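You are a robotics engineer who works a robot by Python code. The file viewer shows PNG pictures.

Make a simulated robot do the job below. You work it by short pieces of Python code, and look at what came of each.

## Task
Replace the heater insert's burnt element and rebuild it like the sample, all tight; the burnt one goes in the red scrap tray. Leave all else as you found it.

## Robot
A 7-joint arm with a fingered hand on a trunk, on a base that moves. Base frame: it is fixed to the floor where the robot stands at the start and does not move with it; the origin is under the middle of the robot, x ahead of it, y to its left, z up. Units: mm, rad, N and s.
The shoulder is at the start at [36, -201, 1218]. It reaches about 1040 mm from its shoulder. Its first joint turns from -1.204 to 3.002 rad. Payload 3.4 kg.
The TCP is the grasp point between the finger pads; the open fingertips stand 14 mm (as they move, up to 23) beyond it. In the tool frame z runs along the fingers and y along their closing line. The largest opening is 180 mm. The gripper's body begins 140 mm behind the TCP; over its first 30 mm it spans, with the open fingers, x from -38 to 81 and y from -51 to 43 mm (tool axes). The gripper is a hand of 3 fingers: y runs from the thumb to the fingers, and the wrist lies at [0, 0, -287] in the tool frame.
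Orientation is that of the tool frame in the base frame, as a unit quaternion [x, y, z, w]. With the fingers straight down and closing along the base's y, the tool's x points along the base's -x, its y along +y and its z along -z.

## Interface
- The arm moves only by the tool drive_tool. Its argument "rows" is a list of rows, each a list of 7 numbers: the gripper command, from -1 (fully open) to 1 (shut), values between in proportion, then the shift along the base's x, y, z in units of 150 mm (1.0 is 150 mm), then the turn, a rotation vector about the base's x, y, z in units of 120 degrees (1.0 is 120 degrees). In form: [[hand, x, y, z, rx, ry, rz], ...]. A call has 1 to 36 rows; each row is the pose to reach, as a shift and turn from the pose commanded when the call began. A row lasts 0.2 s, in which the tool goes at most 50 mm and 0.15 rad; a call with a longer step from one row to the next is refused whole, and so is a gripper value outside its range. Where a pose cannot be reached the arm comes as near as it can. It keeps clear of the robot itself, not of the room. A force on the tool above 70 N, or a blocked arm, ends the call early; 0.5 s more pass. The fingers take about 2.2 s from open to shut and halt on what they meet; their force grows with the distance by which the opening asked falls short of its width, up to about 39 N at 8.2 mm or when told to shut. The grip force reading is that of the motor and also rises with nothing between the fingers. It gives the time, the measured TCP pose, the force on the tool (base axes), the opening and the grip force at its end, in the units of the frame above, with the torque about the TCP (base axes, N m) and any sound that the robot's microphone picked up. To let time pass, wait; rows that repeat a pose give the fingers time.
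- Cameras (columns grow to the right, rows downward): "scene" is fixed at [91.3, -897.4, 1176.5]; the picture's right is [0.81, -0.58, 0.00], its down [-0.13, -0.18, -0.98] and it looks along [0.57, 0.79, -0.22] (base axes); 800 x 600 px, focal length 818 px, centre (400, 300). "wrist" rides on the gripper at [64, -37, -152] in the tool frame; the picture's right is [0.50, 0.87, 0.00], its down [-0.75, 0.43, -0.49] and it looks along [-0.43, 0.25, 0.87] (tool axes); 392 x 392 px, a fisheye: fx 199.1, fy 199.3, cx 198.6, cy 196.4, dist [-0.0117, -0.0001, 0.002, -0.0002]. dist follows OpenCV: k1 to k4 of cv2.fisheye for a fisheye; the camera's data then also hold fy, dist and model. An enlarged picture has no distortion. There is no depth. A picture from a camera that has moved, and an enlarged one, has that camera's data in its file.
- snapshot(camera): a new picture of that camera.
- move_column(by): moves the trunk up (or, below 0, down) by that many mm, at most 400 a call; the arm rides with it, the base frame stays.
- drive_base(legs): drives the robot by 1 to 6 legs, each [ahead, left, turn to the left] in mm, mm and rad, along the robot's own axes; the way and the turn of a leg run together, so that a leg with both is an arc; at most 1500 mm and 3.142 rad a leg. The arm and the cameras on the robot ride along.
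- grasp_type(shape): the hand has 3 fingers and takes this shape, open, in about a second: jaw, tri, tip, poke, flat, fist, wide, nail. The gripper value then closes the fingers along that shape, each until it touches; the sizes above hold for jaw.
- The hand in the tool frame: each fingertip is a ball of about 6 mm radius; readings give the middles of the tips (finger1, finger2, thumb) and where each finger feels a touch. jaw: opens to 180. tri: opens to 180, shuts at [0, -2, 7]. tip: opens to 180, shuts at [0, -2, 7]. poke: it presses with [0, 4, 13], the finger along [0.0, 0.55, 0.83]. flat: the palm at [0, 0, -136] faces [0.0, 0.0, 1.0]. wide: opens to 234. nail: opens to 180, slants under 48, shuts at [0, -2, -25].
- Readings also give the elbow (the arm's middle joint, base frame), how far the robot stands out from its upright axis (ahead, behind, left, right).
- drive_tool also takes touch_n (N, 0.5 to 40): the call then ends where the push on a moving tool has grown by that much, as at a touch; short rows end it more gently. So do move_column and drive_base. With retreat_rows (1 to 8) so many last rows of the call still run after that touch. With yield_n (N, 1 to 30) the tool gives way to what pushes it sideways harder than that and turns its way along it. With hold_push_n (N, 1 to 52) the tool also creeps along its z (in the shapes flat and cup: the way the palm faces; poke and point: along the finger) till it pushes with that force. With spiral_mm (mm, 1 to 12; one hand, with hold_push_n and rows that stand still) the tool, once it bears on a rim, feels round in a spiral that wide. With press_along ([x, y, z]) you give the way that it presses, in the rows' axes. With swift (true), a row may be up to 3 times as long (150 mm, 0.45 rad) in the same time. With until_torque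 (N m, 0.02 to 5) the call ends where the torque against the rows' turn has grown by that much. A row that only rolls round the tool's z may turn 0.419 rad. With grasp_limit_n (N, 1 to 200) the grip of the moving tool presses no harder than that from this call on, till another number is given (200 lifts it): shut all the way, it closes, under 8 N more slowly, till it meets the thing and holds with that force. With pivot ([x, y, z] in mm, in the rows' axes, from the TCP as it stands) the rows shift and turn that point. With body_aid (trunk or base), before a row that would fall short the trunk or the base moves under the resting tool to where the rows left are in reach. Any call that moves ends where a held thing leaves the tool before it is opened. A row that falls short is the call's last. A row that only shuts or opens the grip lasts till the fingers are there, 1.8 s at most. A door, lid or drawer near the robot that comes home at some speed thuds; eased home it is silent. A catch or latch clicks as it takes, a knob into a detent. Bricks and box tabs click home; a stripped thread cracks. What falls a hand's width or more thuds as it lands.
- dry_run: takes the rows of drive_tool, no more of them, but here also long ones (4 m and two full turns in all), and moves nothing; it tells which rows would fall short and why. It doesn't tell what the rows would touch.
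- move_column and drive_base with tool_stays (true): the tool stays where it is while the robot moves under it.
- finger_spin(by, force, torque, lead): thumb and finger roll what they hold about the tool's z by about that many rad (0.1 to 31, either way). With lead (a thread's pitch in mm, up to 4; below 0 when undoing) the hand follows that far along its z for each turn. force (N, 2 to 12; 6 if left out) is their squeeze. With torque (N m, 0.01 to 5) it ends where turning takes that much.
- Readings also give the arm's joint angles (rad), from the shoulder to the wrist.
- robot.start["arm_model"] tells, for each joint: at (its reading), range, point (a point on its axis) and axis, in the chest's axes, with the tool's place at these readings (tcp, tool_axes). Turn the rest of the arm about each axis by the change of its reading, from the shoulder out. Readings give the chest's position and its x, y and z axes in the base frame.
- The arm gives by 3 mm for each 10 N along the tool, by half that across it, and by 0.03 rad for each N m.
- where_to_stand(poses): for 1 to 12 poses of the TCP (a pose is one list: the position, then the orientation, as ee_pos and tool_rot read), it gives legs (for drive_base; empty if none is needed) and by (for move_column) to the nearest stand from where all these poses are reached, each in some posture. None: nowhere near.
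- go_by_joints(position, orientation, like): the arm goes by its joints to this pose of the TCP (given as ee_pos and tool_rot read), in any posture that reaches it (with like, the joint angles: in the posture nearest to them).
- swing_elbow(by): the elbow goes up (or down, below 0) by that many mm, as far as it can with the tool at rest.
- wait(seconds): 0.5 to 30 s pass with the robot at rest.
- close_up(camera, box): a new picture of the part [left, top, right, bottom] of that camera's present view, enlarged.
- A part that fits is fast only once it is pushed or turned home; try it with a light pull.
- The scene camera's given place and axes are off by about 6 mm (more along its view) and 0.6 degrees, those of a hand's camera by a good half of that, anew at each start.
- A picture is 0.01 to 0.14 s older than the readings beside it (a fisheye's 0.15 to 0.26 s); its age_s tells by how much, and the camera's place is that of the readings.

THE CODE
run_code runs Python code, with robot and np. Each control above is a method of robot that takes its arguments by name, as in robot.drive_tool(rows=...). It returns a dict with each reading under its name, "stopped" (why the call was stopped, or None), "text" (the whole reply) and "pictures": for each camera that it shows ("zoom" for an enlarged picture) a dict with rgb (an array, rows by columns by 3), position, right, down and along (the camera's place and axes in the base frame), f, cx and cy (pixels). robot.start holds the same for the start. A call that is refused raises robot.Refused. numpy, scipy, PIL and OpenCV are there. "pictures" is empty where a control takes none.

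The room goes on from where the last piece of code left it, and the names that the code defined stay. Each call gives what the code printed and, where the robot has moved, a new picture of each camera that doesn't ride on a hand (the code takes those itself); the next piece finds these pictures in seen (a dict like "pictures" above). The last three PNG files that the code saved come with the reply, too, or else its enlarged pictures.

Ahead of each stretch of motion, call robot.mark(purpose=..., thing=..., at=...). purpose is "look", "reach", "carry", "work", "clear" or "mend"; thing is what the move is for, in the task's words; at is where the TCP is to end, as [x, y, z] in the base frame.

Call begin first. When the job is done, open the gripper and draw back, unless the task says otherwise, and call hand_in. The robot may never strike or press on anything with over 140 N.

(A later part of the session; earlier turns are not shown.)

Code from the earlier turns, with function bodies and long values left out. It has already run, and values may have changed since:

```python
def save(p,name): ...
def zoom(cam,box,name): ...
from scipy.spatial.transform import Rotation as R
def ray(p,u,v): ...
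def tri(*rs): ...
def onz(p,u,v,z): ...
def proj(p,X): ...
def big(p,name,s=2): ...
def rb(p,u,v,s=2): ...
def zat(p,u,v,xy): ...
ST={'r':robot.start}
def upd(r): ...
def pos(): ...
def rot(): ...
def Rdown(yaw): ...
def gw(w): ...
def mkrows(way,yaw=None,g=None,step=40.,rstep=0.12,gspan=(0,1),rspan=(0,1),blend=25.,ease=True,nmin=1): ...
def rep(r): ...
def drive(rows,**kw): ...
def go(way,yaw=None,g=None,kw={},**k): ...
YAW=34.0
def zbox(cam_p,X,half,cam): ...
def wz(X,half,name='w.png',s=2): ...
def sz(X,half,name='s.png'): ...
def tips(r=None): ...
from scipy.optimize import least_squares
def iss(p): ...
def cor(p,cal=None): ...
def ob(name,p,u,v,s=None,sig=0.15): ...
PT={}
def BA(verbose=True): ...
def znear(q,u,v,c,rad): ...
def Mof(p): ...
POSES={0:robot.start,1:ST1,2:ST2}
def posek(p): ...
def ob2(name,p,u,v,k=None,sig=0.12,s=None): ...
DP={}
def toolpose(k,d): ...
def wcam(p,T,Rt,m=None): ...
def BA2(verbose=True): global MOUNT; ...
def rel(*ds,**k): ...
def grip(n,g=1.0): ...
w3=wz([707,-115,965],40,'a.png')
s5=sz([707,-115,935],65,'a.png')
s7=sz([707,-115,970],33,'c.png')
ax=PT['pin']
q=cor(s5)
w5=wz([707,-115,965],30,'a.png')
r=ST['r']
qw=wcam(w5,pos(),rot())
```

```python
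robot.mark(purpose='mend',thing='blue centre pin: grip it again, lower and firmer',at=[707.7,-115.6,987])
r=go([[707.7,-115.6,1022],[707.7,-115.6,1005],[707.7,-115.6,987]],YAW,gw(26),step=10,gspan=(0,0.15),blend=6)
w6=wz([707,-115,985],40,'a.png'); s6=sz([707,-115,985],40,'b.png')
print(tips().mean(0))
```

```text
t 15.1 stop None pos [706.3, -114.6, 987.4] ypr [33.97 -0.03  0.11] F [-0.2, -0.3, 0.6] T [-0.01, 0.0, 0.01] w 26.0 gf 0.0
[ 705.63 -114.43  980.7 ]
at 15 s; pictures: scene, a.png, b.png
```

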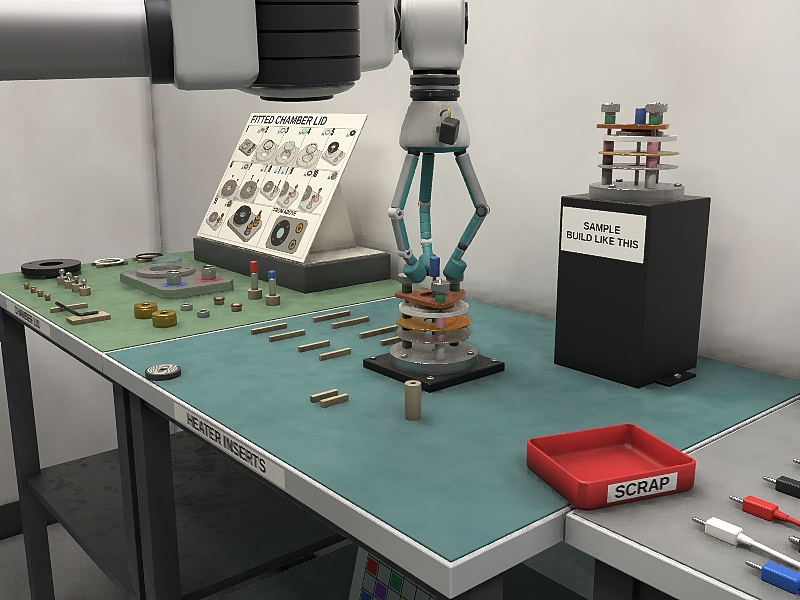

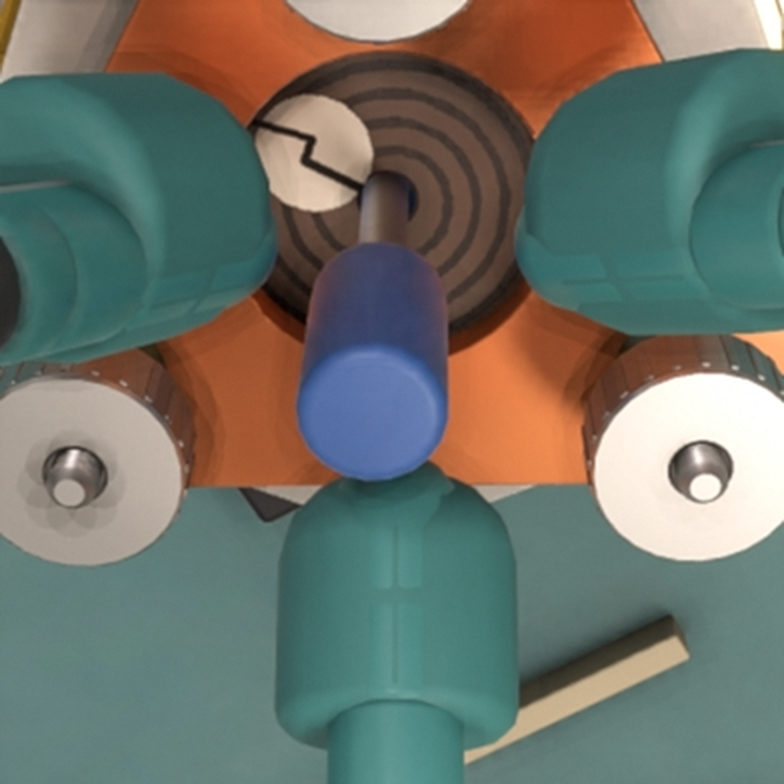

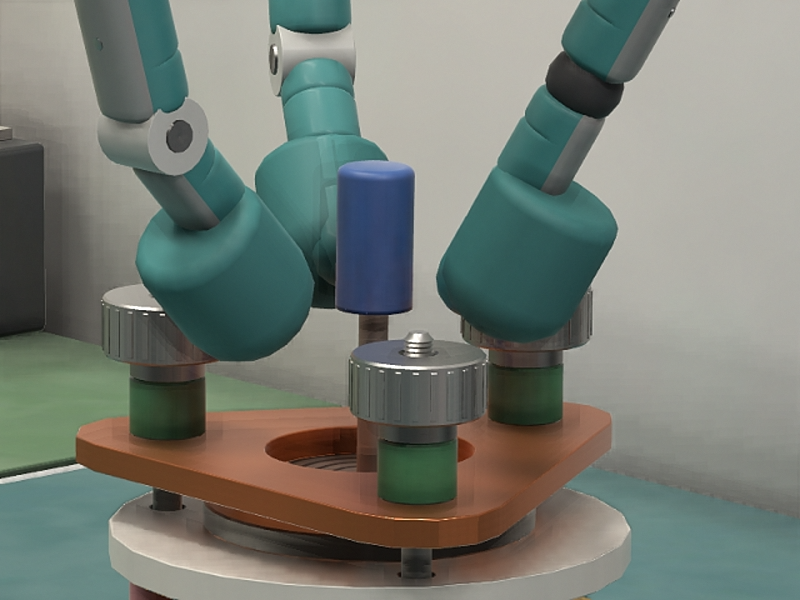

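```python
def locate(p,obs,s=2):
    T0,R0=pos(),rot()
    def f(d):
        q=wcam(p,T0+d[:3],R.from_rotvec(np.radians(d[3:]))*R0); res=[]
        for n,(u,v) in obs.items():
            X=PT[n]; res+=list((proj(q,X)-[u/s,v/s])/q['f']*np.linalg.norm(X-q['position'])/0.15)
        return np.r_[res,d[:3]/0.9,d[3:]/0.1]
    o=least_squares(f,np.zeros(6)); print('true tcp',T0+o.x[:3],'d',o.x,'cost',round(o.cost,1)); return T0+o.x[:3]
T=locate(w6,{'A':(705,487),'C':(69,492)})
d=np.array([707.8,-115.7,T[2]])-T; print(d)
rows=[[gw(22),d[0]/150,d[1]/150,0,0,0,0],[1,d[0]/150,d[1]/150,0,0,0,0]]
r=drive(rows,grasp_limit_n=28); print(r['fingertips'],r.get('touch'))
robot.mark(purpose='carry',thing='blue centre pin, to its wooden holder',at=[587,-235,945])
r=rel([0,0,12],step=6,kw=dict(touch_n=16)); print(r['fingertips'],r.get('touch'))
s7=sz([707,-115,985],50,'b.png')
```

```text
true tcp [ 707.02 -114.63  986.78] d [ 0.72 -0.03 -0.62 -0.    0.   -0.01] cost 0.7
[ 0.78 -1.07  0.  ]
t 17.3 stop stopped in row 2: the held thing left the tool; the commanded pose is now the measured one pos [707.5, -112.3, 989.5] ypr [33.97 -0.36  0.01] F [1.9, 7.7, 8.2] T [0.16, -0.05, -0.03] w 0.0 gf 28.1
[[-8.4, -15.7, 1.1], [22.2, -1.6, -1.3], [-0.9, 12.6, 2.1]] None
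t 18.7 stop None pos [707.0, -110.3, 1001.9] ypr [33.97 -0.51 -0.28] F [3.0, 5.6, 7.1] T [0.23, -0.11, -0.08] w 0.0 gf 28.1
[[7.4, -3.4, 6.7], [6.5, 5.4, 5.2], [0.1, 0.4, 5.8]] None
at 19 s; pictures: scene, b.png
```

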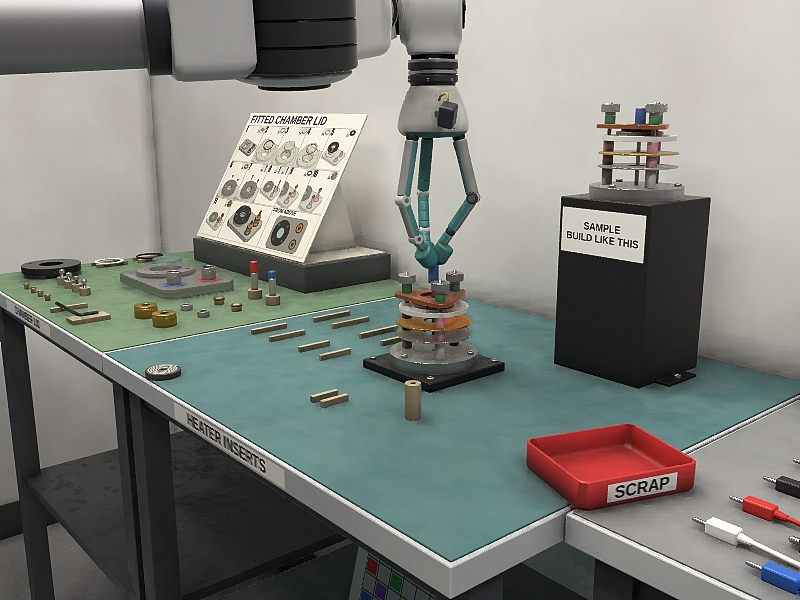

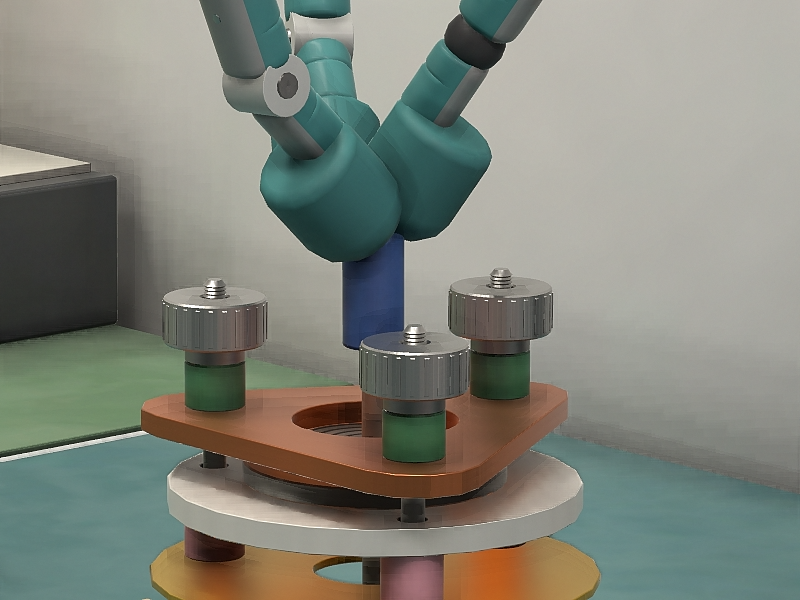

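```python
print(ST['r']['text'])
w7=wz(pos(),45,'a.png'); s7=sz([707,-115,985],33,'b.png')
```

```text
t: 18.7
ee_pos: [707.0, -110.3, 1001.9]
tool_rot: [-0.292, 0.956, -0.001, 0.005]
force: [3.0, 5.6, 7.1]
wrist_torque: [0.23, -0.11, -0.08]
width: 0.0
gripper_force: 28.1
shape: tip
fingertips: [[7.4, -3.4, 6.7], [6.5, 5.4, 5.2], [0.1, 0.4, 5.8]]
joint angles: [1.669, 0.391, -1.471, 1.269, 1.571, -1.691, -1.285]
elbow: [401.7, -315.1, 1246.3]
joints allow a turn about the tool's z of: [4.189, -1.571]
trunk travel left (down, up): [-332.0, 210.0]
robot x, y, heading: [0.9, 1.3, -0.0]
stands out: [757.0, 256.0, 239.0, 397.0]
chest position: [18.0, -2.0, 1224.8]
chest axes: [[0.9987, 0.0002, -0.0504], [-0.0001, 1.0, 0.002], [0.0504, -0.0019, 0.9987]]
at 19 s; pictures: a.png, b.png
```

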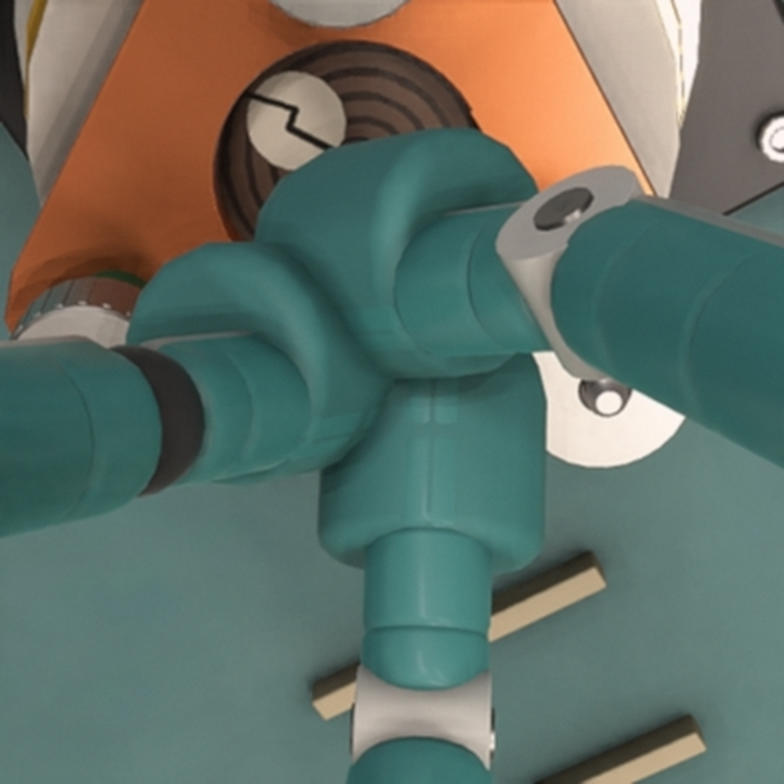

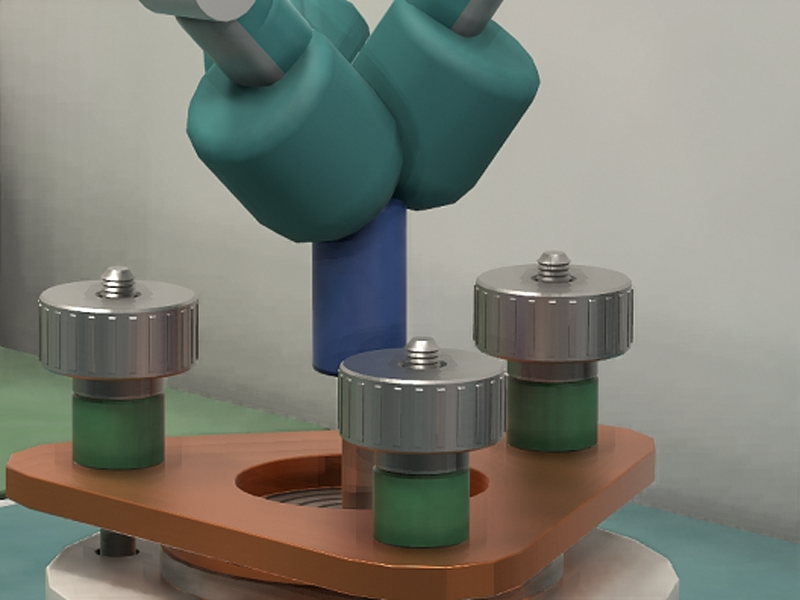

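```python
robot.mark(purpose='mend',thing='blue centre pin: free the crossed fingertips and grip again',at=[707.6,-115.4,980])
d=np.array([707.6,-115.4,1009])-pos()
rows=[[1,0,0,4/150,0,0,0],[gw(12),*(d*[.4,.4,1]/150),0,0,0],[gw(26),*(d/150),0,0,0],[gw(26),*(d/150),0,0,0]]
r=drive([[float(x) for x in w] for w in rows],grasp_limit_n=6); print(r['fingertips'],r.get('touch'))
w7=wz([707,-115,980],40,'a.png'); s7=sz([707,-115,985],33,'b.png')
```

```text
t 20.7 stop None pos [708.6, -116.9, 1005.0] ypr [33.72 -0.22 -0.07] F [0.9, 0.2, -1.2] T [-0.01, -0.03, 0.0] w 25.9 gf 0.0
[[17.8, 9.2, 7.3], [-16.7, 10.2, 7.0], [-0.3, -18.5, 7.3]] None
at 21 s; pictures: scene, a.png, b.png
```

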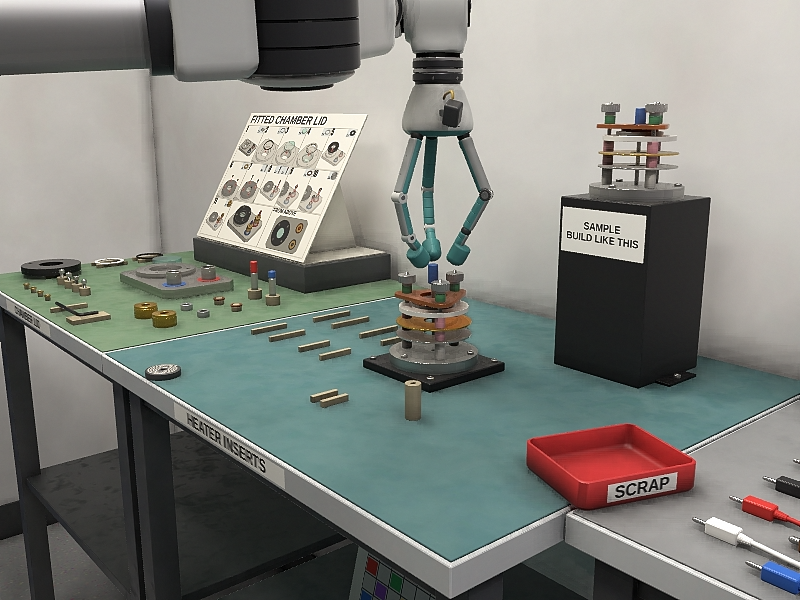

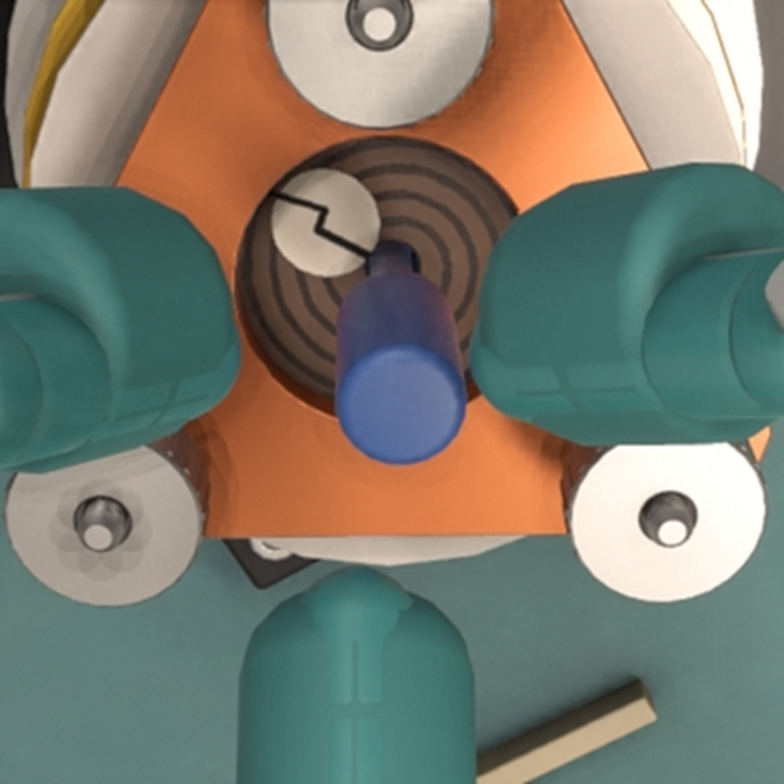

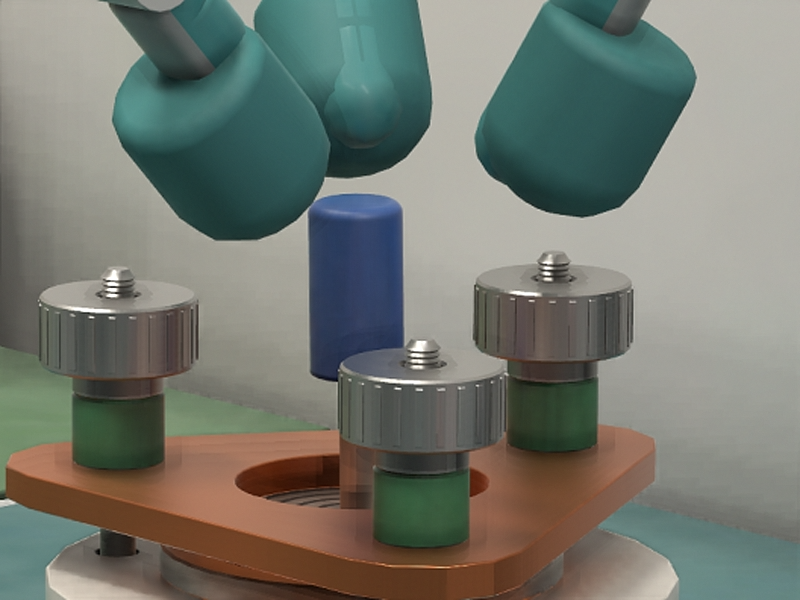

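```python
def locate(p,obs,s=2):
    T0,R0=pos(),rot()
    def f(d):
        q=wcam(p,T0+d[:3],R.from_rotvec(np.radians(d[3:]))*R0); res=[]
        for n,(u,v) in obs.items():
            X=PT[n]; res+=list((proj(q,X)-[u/s,v/s])/q['f']*np.linalg.norm(X-q['position'])/0.15)
        return np.r_[res,d[:3]/0.9,d[3:]/0.1]
    o=least_squares(f,np.zeros(6)); print('true tcp',T0+o.x[:3],'d',o.x,'cost',round(o.cost,1))
    return T0+o.x[:3], wcam(p,T0+o.x[:3],R.from_rotvec(np.radians(o.x[3:]))*R0)
T,qw=locate(w7,{'A':(672,531),'B':(379,23),'C':(98,536)})
X,e=tri(ray(qw,401/2,404/2),ray(cor(s7),356,204)); print('pin top',X,e)
tgt=np.array([0.5*(X[0]+707.4),0.5*(X[1]+115.3-230.6),X[2]-17+7]); print(tgt)
d=tgt-T
r=rel(d*[1,1,0.3],d,yaw=YAW,g=gw(22),step=10,blend=4)
w8=wz([707,-115,975],40,'a.png'); s8=sz([707,-115,985],33,'b.png')
```

```text
true tcp [ 709.24 -118.34 1005.26] d [ 0.64 -1.44  0.26 -0.   -0.    0.04] cost 2.0
pin top [ 704.94 -116.63  988.61] [0.05, 0.05]
[ 706.17 -115.96  978.61]
t 21.9 stop None pos [705.4, -114.4, 977.6] ypr [34.44 -0.25  0.04] F [-0.9, 0.0, -0.6] T [-0.03, 0.01, -0.03] w 20.6 gf 0.1
at 22 s; pictures: scene, a.png, b.png
```

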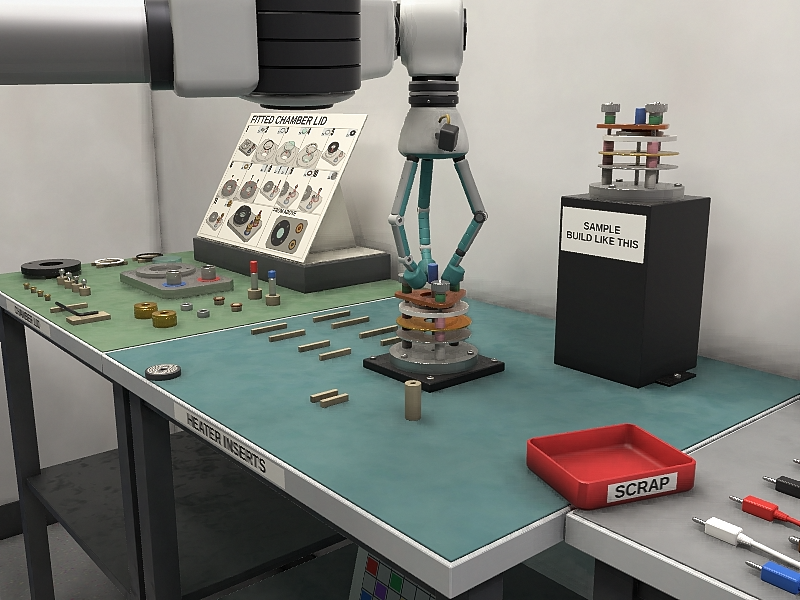

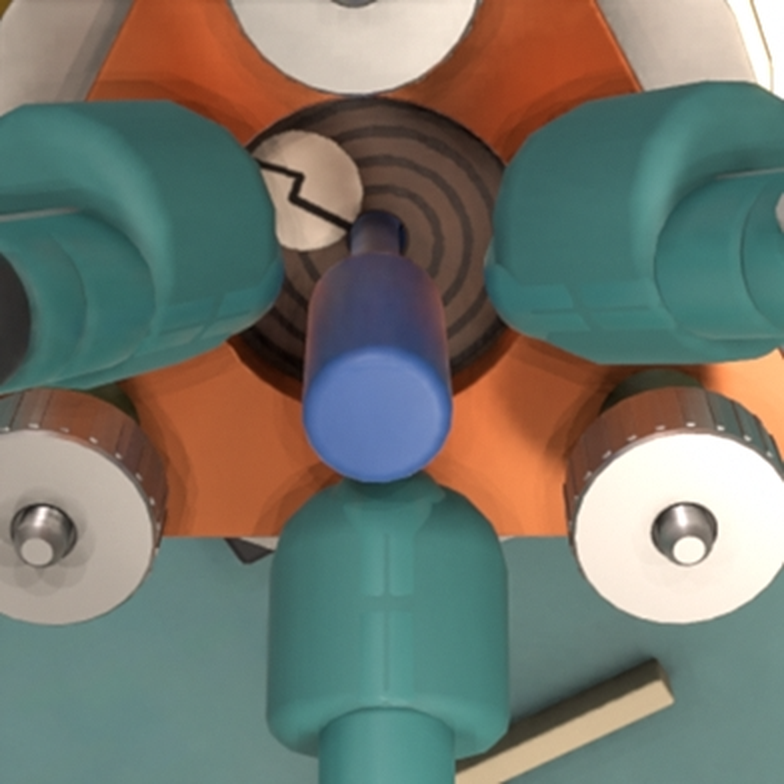

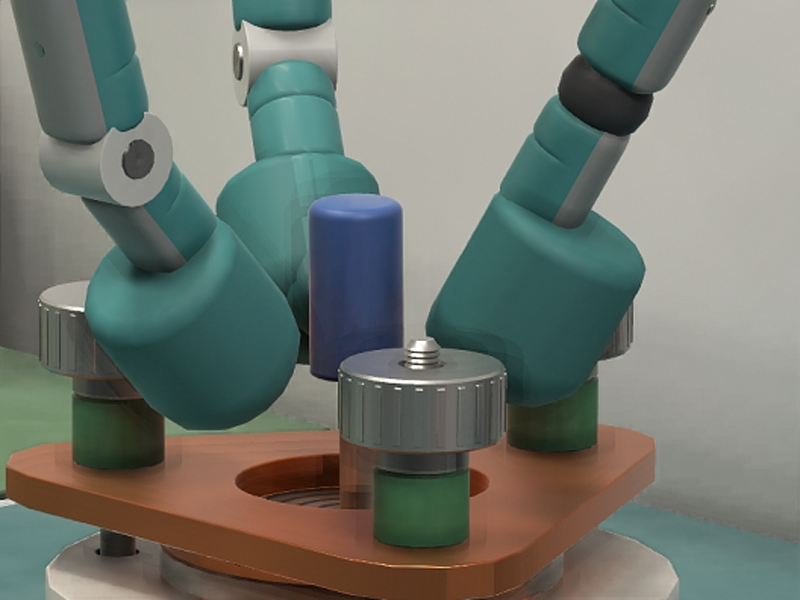

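```python
T,qw=locate(w8,{'A':(688,549),'C':(37,552)})
def gripok(r,wmin,wmax): return (not r['stopped']) and wmin<r['width']<wmax
r=grip(13); print(r['fingertips'],r.get('touch'))
if gripok(r,6,13):
    robot.mark(purpose='carry',thing='blue centre pin, to its wooden holder',at=[587,-235,945])
    r=rel([0.4,0,22],step=10,kw=dict(touch_n=14)); print(r['fingertips'],r.get('touch'))
w9=wz(pos(),40,'a.png'); s9=sz([707,-115,985],45,'b.png')
```

```text
true tcp [ 705.76 -114.64  979.6 ] d [ 0.36 -0.24  2.    0.02  0.03 -0.07] cost 4.8
t 23.2 stop None pos [705.0, -115.8, 981.2] ypr [34.44 -0.33 -0.1 ] F [2.2, -2.9, 12.9] T [-0.05, -0.09, 0.04] w 0.5 gf 13.1
[[5.5, 4.8, 7.7], [-7.5, 1.2, 7.4], [0.0, -5.7, 6.9]] [[6.6, 5.2, 8.6], [-6.0, 2.1, 9.6], [-0.5, -6.7, 7.4]]
at 23 s; pictures: scene, a.png, b.png
```

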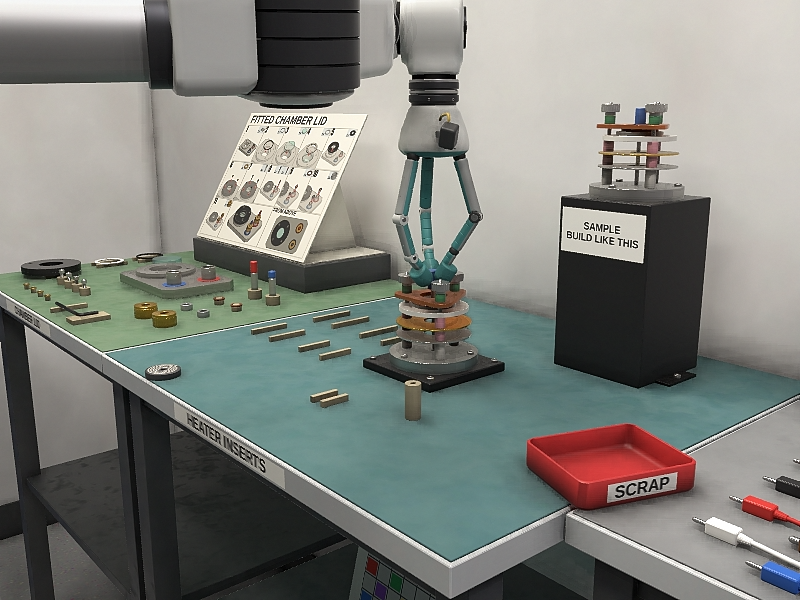

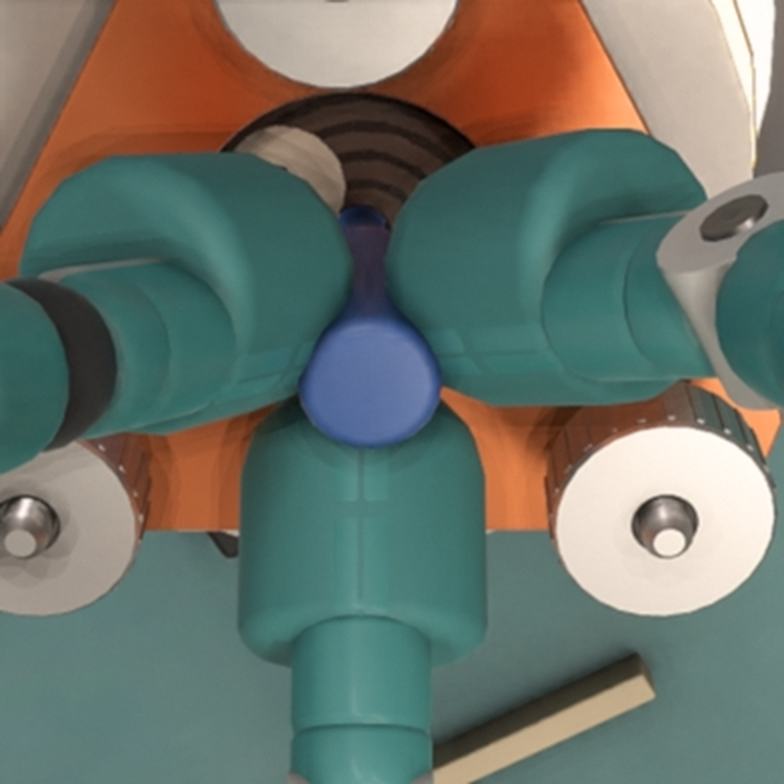

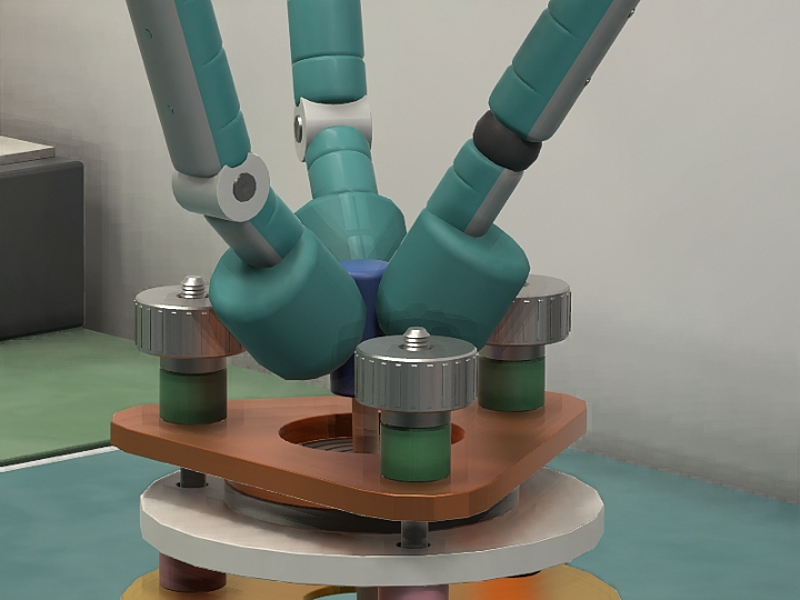

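```python
s10=sz([707,-115,895],30,'a.png'); s11=sz([707,-115,972],26,'b.png')
print(zat(cor(s9),362,268,[705,-116]))
```

```text
[ 704.51 -115.62  981.2 ]
at 23 s; pictures: a.png, b.png
```

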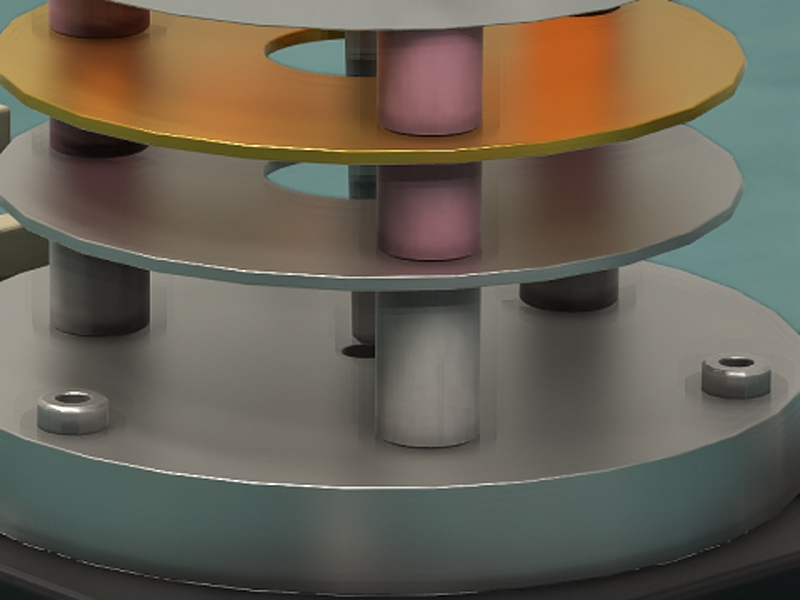

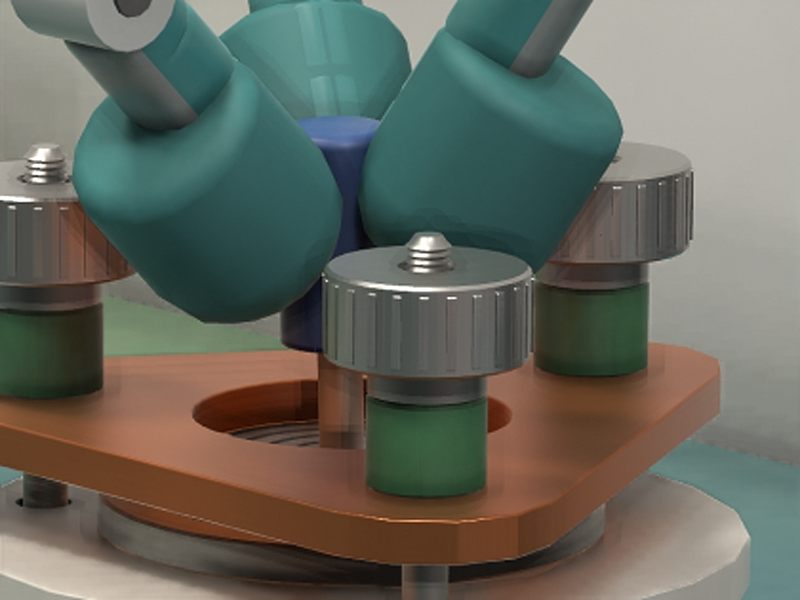

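```python
robot.mark(purpose='mend',thing='blue centre pin: reopen and pinch it gently',at=[706,-115,973])
rows=[[gw(10),0,0,0,0,0,0],[gw(22),0,0,0,0,0,0],[gw(22),0,0,-2/150,0,0,0],[gw(22),0,0,-5/150,0,0,0]]
r=drive(rows,grasp_limit_n=6); print(r['fingertips'],r.get('touch'))
w8=wz([707,-115,975],40,'a.png'); s8=sz([707,-115,972],26,'b.png')
```

```text
t 25.0 stop None pos [705.7, -115.2, 974.7] ypr [34.33 -0.03  0.11] F [1.3, -1.1, 0.8] T [0.04, 0.0, -0.02] w 22.5 gf 0.1
[[15.2, 9.3, 6.6], [-15.3, 8.8, 7.3], [0.2, -16.6, 7.0]] None
at 25 s; pictures: scene, a.png, b.png
```

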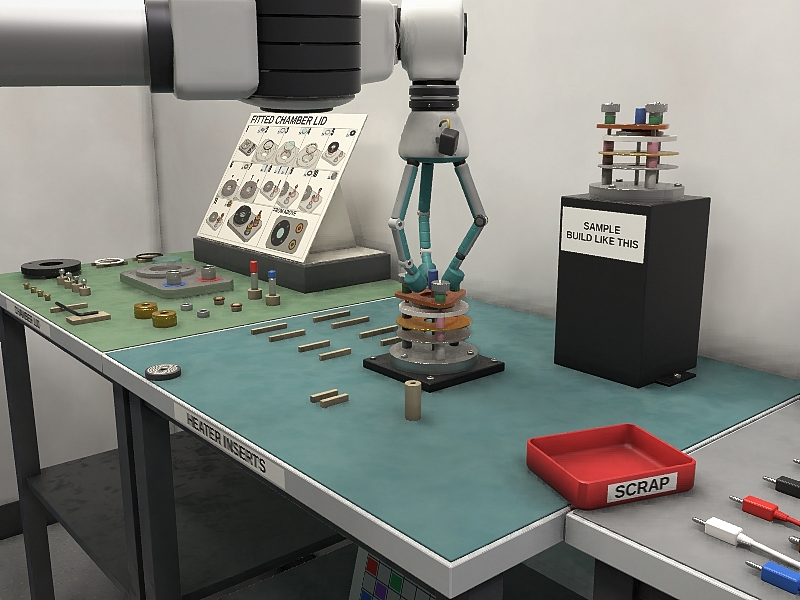

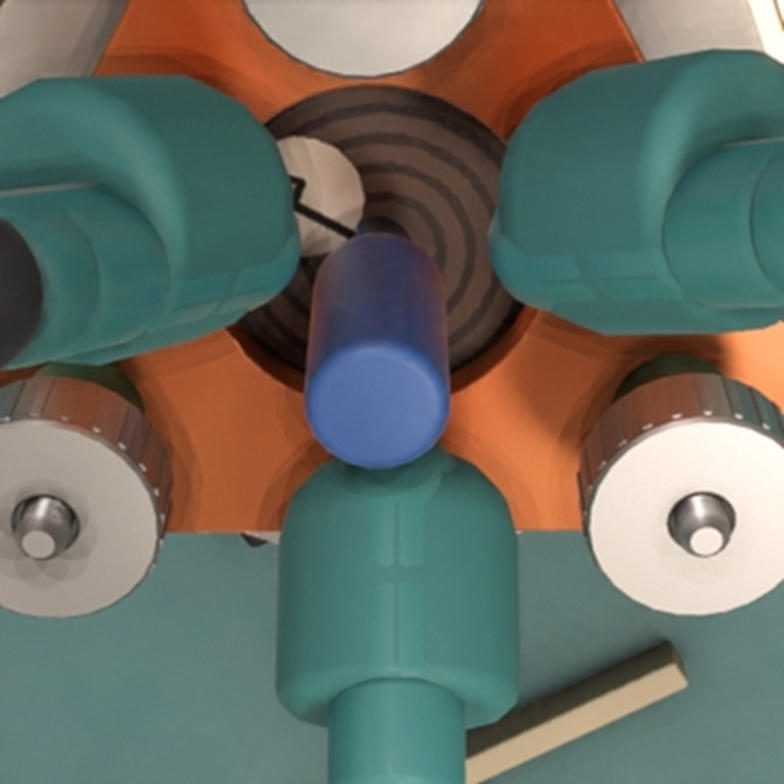

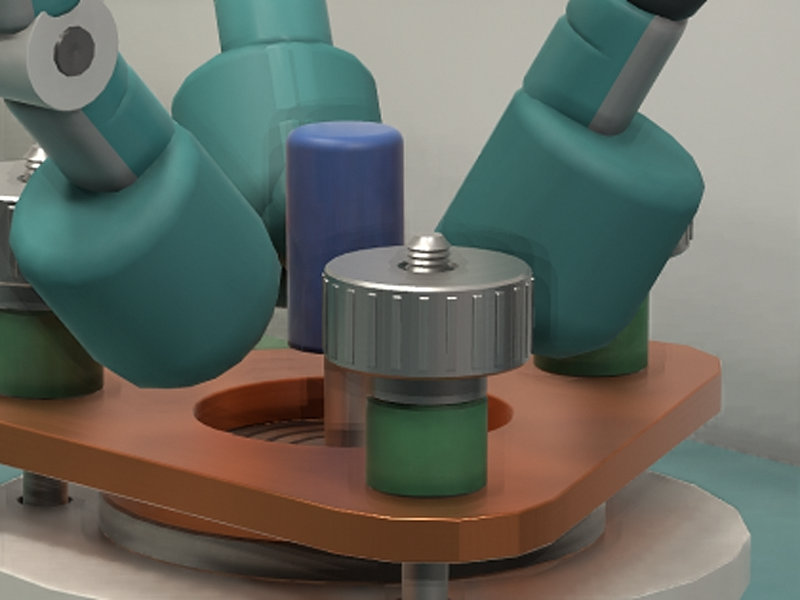

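```python
T,qw=locate(w8,{'A':(706,541),'C':(39,544)})
X,e=tri(ray(qw,378/2,404/2),ray(cor(s8),346,134)); print('pin top',X,e)
d=np.r_[(X-T)[:2]+0.25*(np.array([707.4,-115.3])-X[:2]),0]; print(d)
r=drive([[gw(22),d[0]/150,d[1]/150,0,0,0,0],[1,d[0]/150,d[1]/150,0,0,0,0]],grasp_limit_n=7); print(r['fingertips'],r.get('touch'))
w9=wz([707,-115,975],40,'a.png'); s9=sz([707,-115,972],26,'b.png')
```

```text
true tcp [ 705.78 -114.78  975.83] d [ 0.08  0.42  1.13  0.01  0.01 -0.03] cost 1.4
pin top [ 707.66 -113.41  980.14] [0.1, 0.1]
[1.81 0.9  0.  ]
t 26.5 stop None pos [706.5, -113.3, 976.6] ypr [34.33 -0.25  0.04] F [0.8, -1.0, 4.0] T [0.01, 0.03, 0.0] w 0.0 gf 4.6
[[6.2, 5.5, 8.3], [-7.0, 4.7, 8.8], [0.0, -10.2, 8.3]] [None, [-5.0, 4.5, 9.6], [-0.7, -6.5, 9.2]]
at 26 s; pictures: scene, a.png, b.png
```

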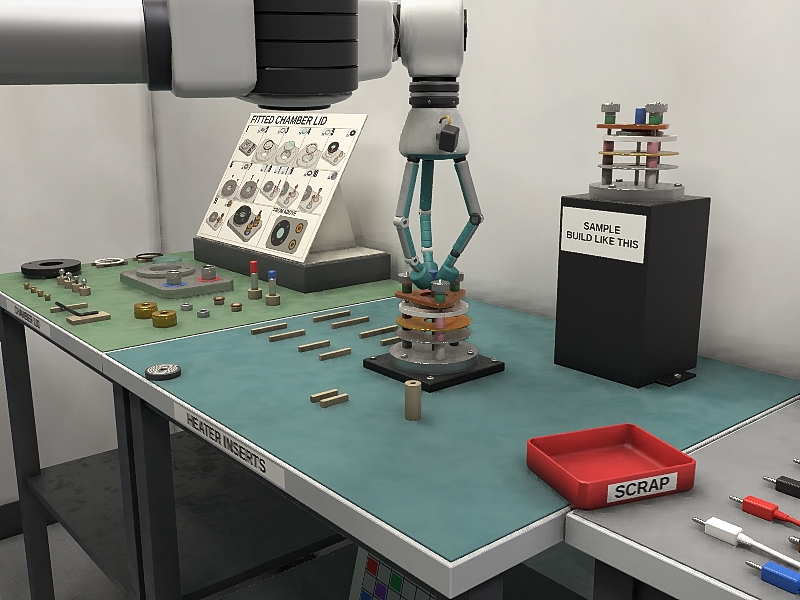

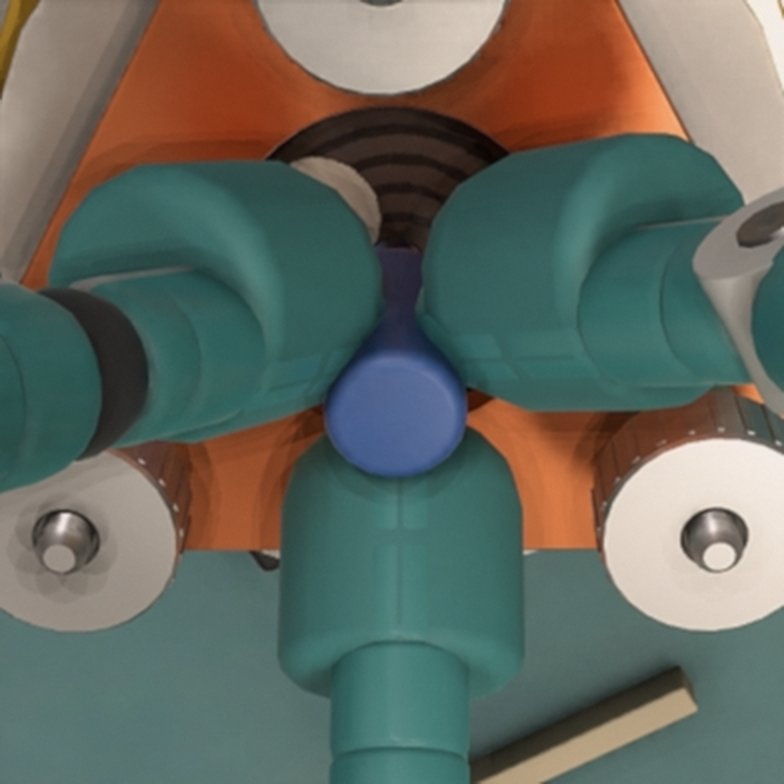

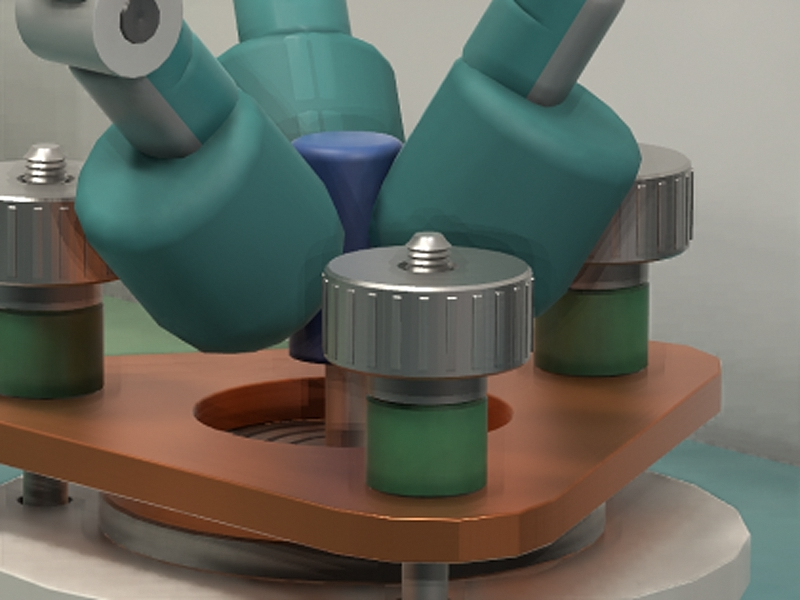

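```python
for i in range(2):
    r=upd(robot.wait(seconds=0.5)); rep(r); print(r['fingertips'],r.get('touch'),r['mean force'])
s9=sz([707,-115,972],26,'b.png')
```

```text
t 27.0 stop None pos [706.9, -114.6, 975.9] ypr [34.33 -0.25  0.04] F [1.9, -0.8, 3.4] T [-0.02, 0.05, 0.02] w 1.0 gf 6.9
[[5.6, 4.7, 6.8], [-6.2, 3.7, 7.9], [0.4, -7.6, 7.8]] None [2.04, -0.82, 7.62]
t 27.5 stop None pos [704.9, -112.1, 980.7] ypr [34.19 -0.14  0.08] F [-4.4, 0.3, 18.8] T [-0.03, 0.05, -0.02] w 0.7 gf 7.1
[[3.9, 3.1, 5.9], [-3.7, 3.4, 5.6], [-0.2, -2.9, 5.9]] None [-1.6, -0.39, 12.88]
at 27 s; pictures: scene, b.png
```

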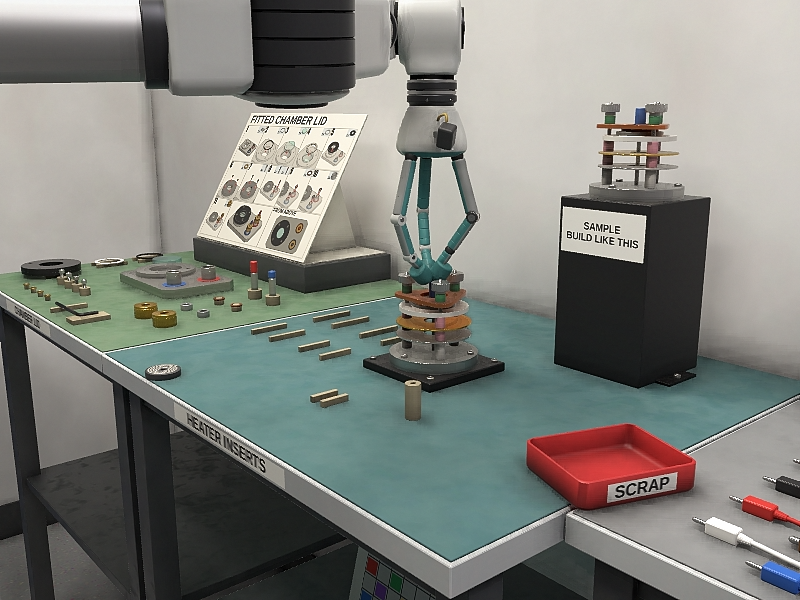

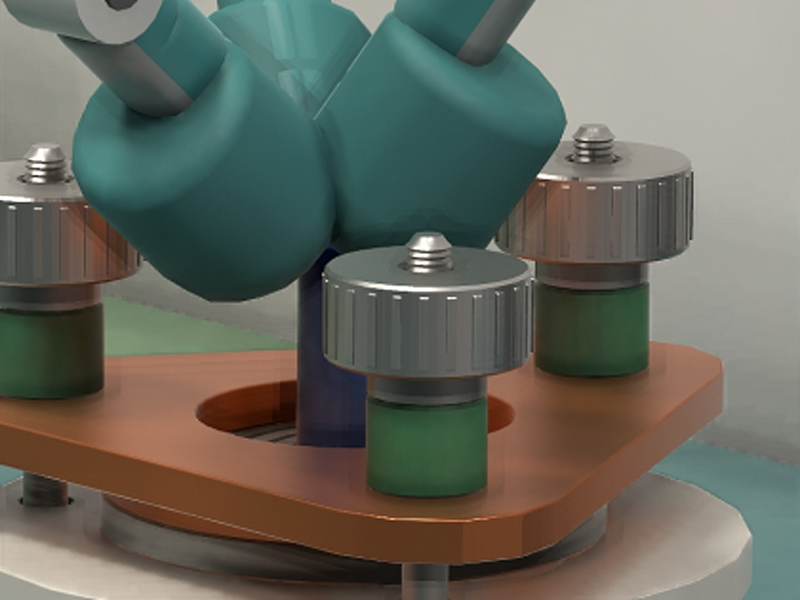

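```python
robot.mark(purpose='mend',thing='blue centre pin: ease off and stand the fingers round its head',at=[707.4,-115.3,965])
rows=[[1,0,0,6/150,0,0,0],[gw(12),0,0,6/150,0,0,0],[gw(21),0,0,5/150,0,0,0],[gw(21),0,-0.7/150,0,0,0,0],[gw(21),0,-1.0/150,-4/150,0,0,0],[gw(21),0,-1.0/150,-6/150,0,0,0]]
r=drive(rows,grasp_limit_n=7); print(r['fingertips'],r.get('touch'))
w8=wz([707,-115,965],40,'a.png'); s8=sz([707,-115,965],26,'b.png'); s10=sz([707,-115,895],30,'c.png')
```

```text
t 29.7 stop None pos [707.2, -115.9, 967.3] ypr [34.19 -0.03  0.11] F [-0.6, -0.3, -0.9] T [0.01, 0.01, -0.04] w 21.0 gf 0.1
[[14.2, 8.5, 7.3], [-15.1, 8.4, 8.0], [-0.6, -17.0, 7.2]] None
at 30 s; pictures: scene, a.png, b.png, c.png
```

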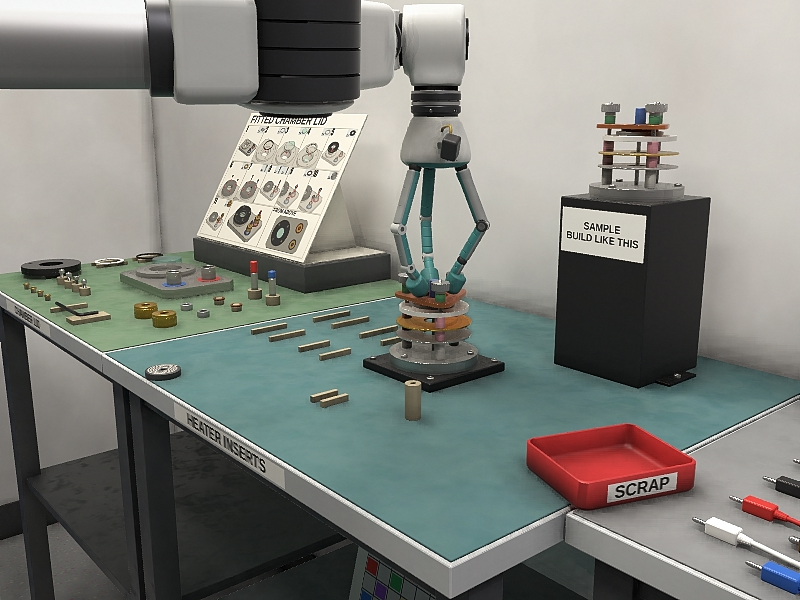

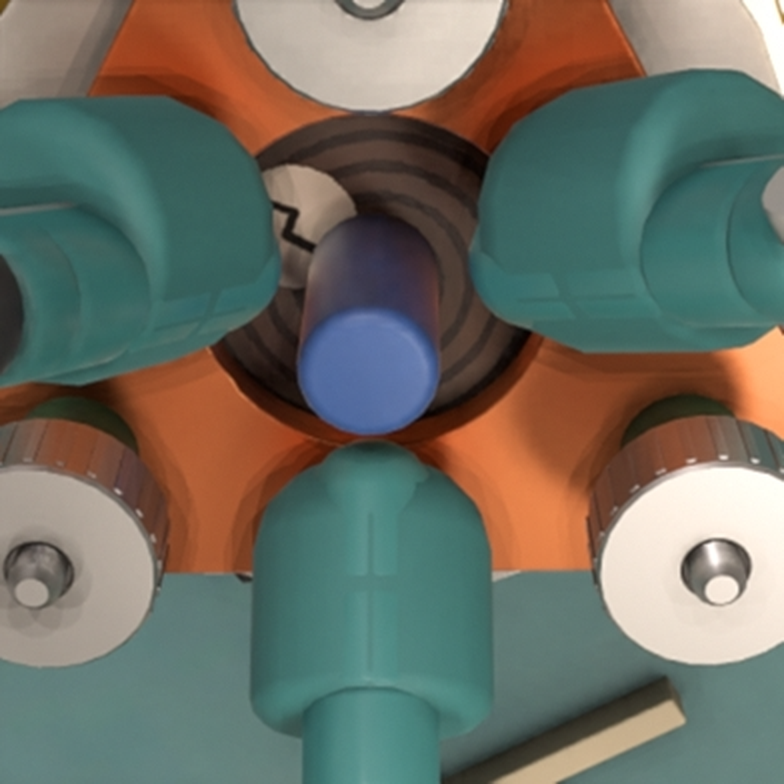

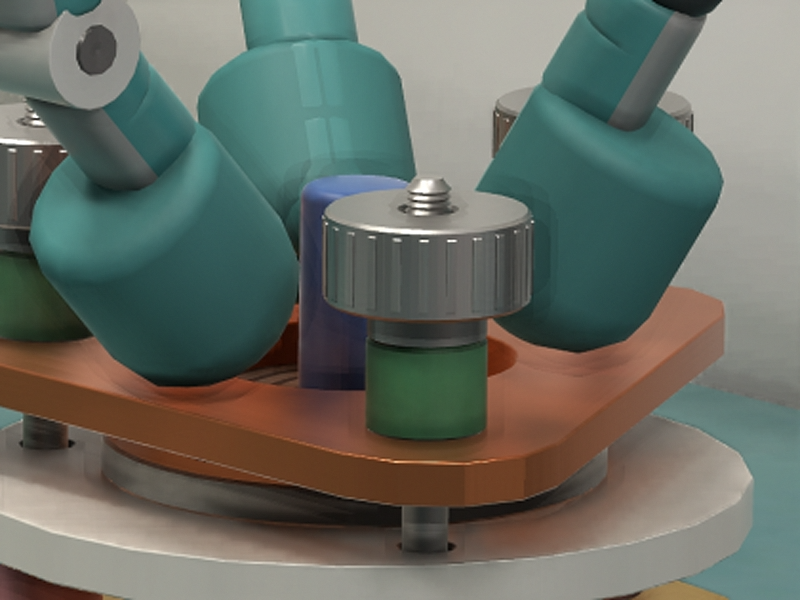

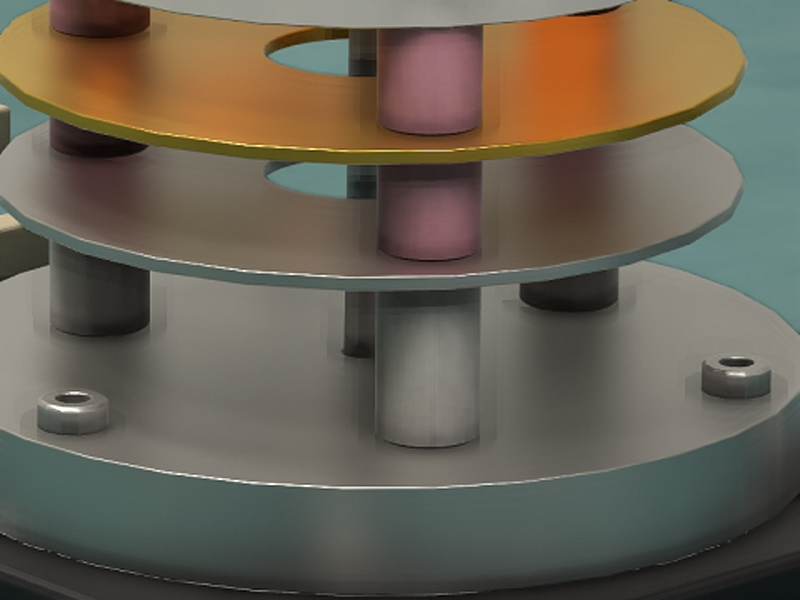

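```python
T,qw=locate(w8,{'A':(721,590),'C':(31,593)})
d=np.r_[(PT['pin']-T)[:2],964.3-T[2]]; print(d)
r=rel(d,step=2,kw=dict(touch_n=3))
if not r['stopped']:
    r=drive([[gw(w),0,0,0,0,0,0] for w in (16,12.5,8.5,8.5)],grasp_limit_n=12); print(r['fingertips'],r.get('touch'),r.get('mean force'))
w9=wz([707,-115,965],40,'a.png'); s9=sz([707,-115,965],26,'b.png')
```

```text
true tcp [ 708.2  -114.98  969.22] d [ 1.    0.92  1.92  0.01  0.   -0.01] cost 3.7
[-0.76 -0.39 -4.92]
t 30.9 stop None pos [705.7, -114.5, 963.5] ypr [34.19 -0.03  0.11] F [0.4, 0.7, 0.5] T [0.01, 0.05, 0.01] w 21.0 gf 0.1
t 32.8 stop None pos [707.0, -119.0, 964.8] ypr [34.08  0.11  0.03] F [2.0, -3.3, 11.4] T [0.46, -0.37, -0.06] w 4.6 gf 3.9
[[6.6, -9.1, 5.0], [12.4, 2.6, -0.9], [-0.3, -4.1, 3.1]] None [-1.95, -1.74, 5.44]
at 33 s; pictures: scene, a.png, b.png
```

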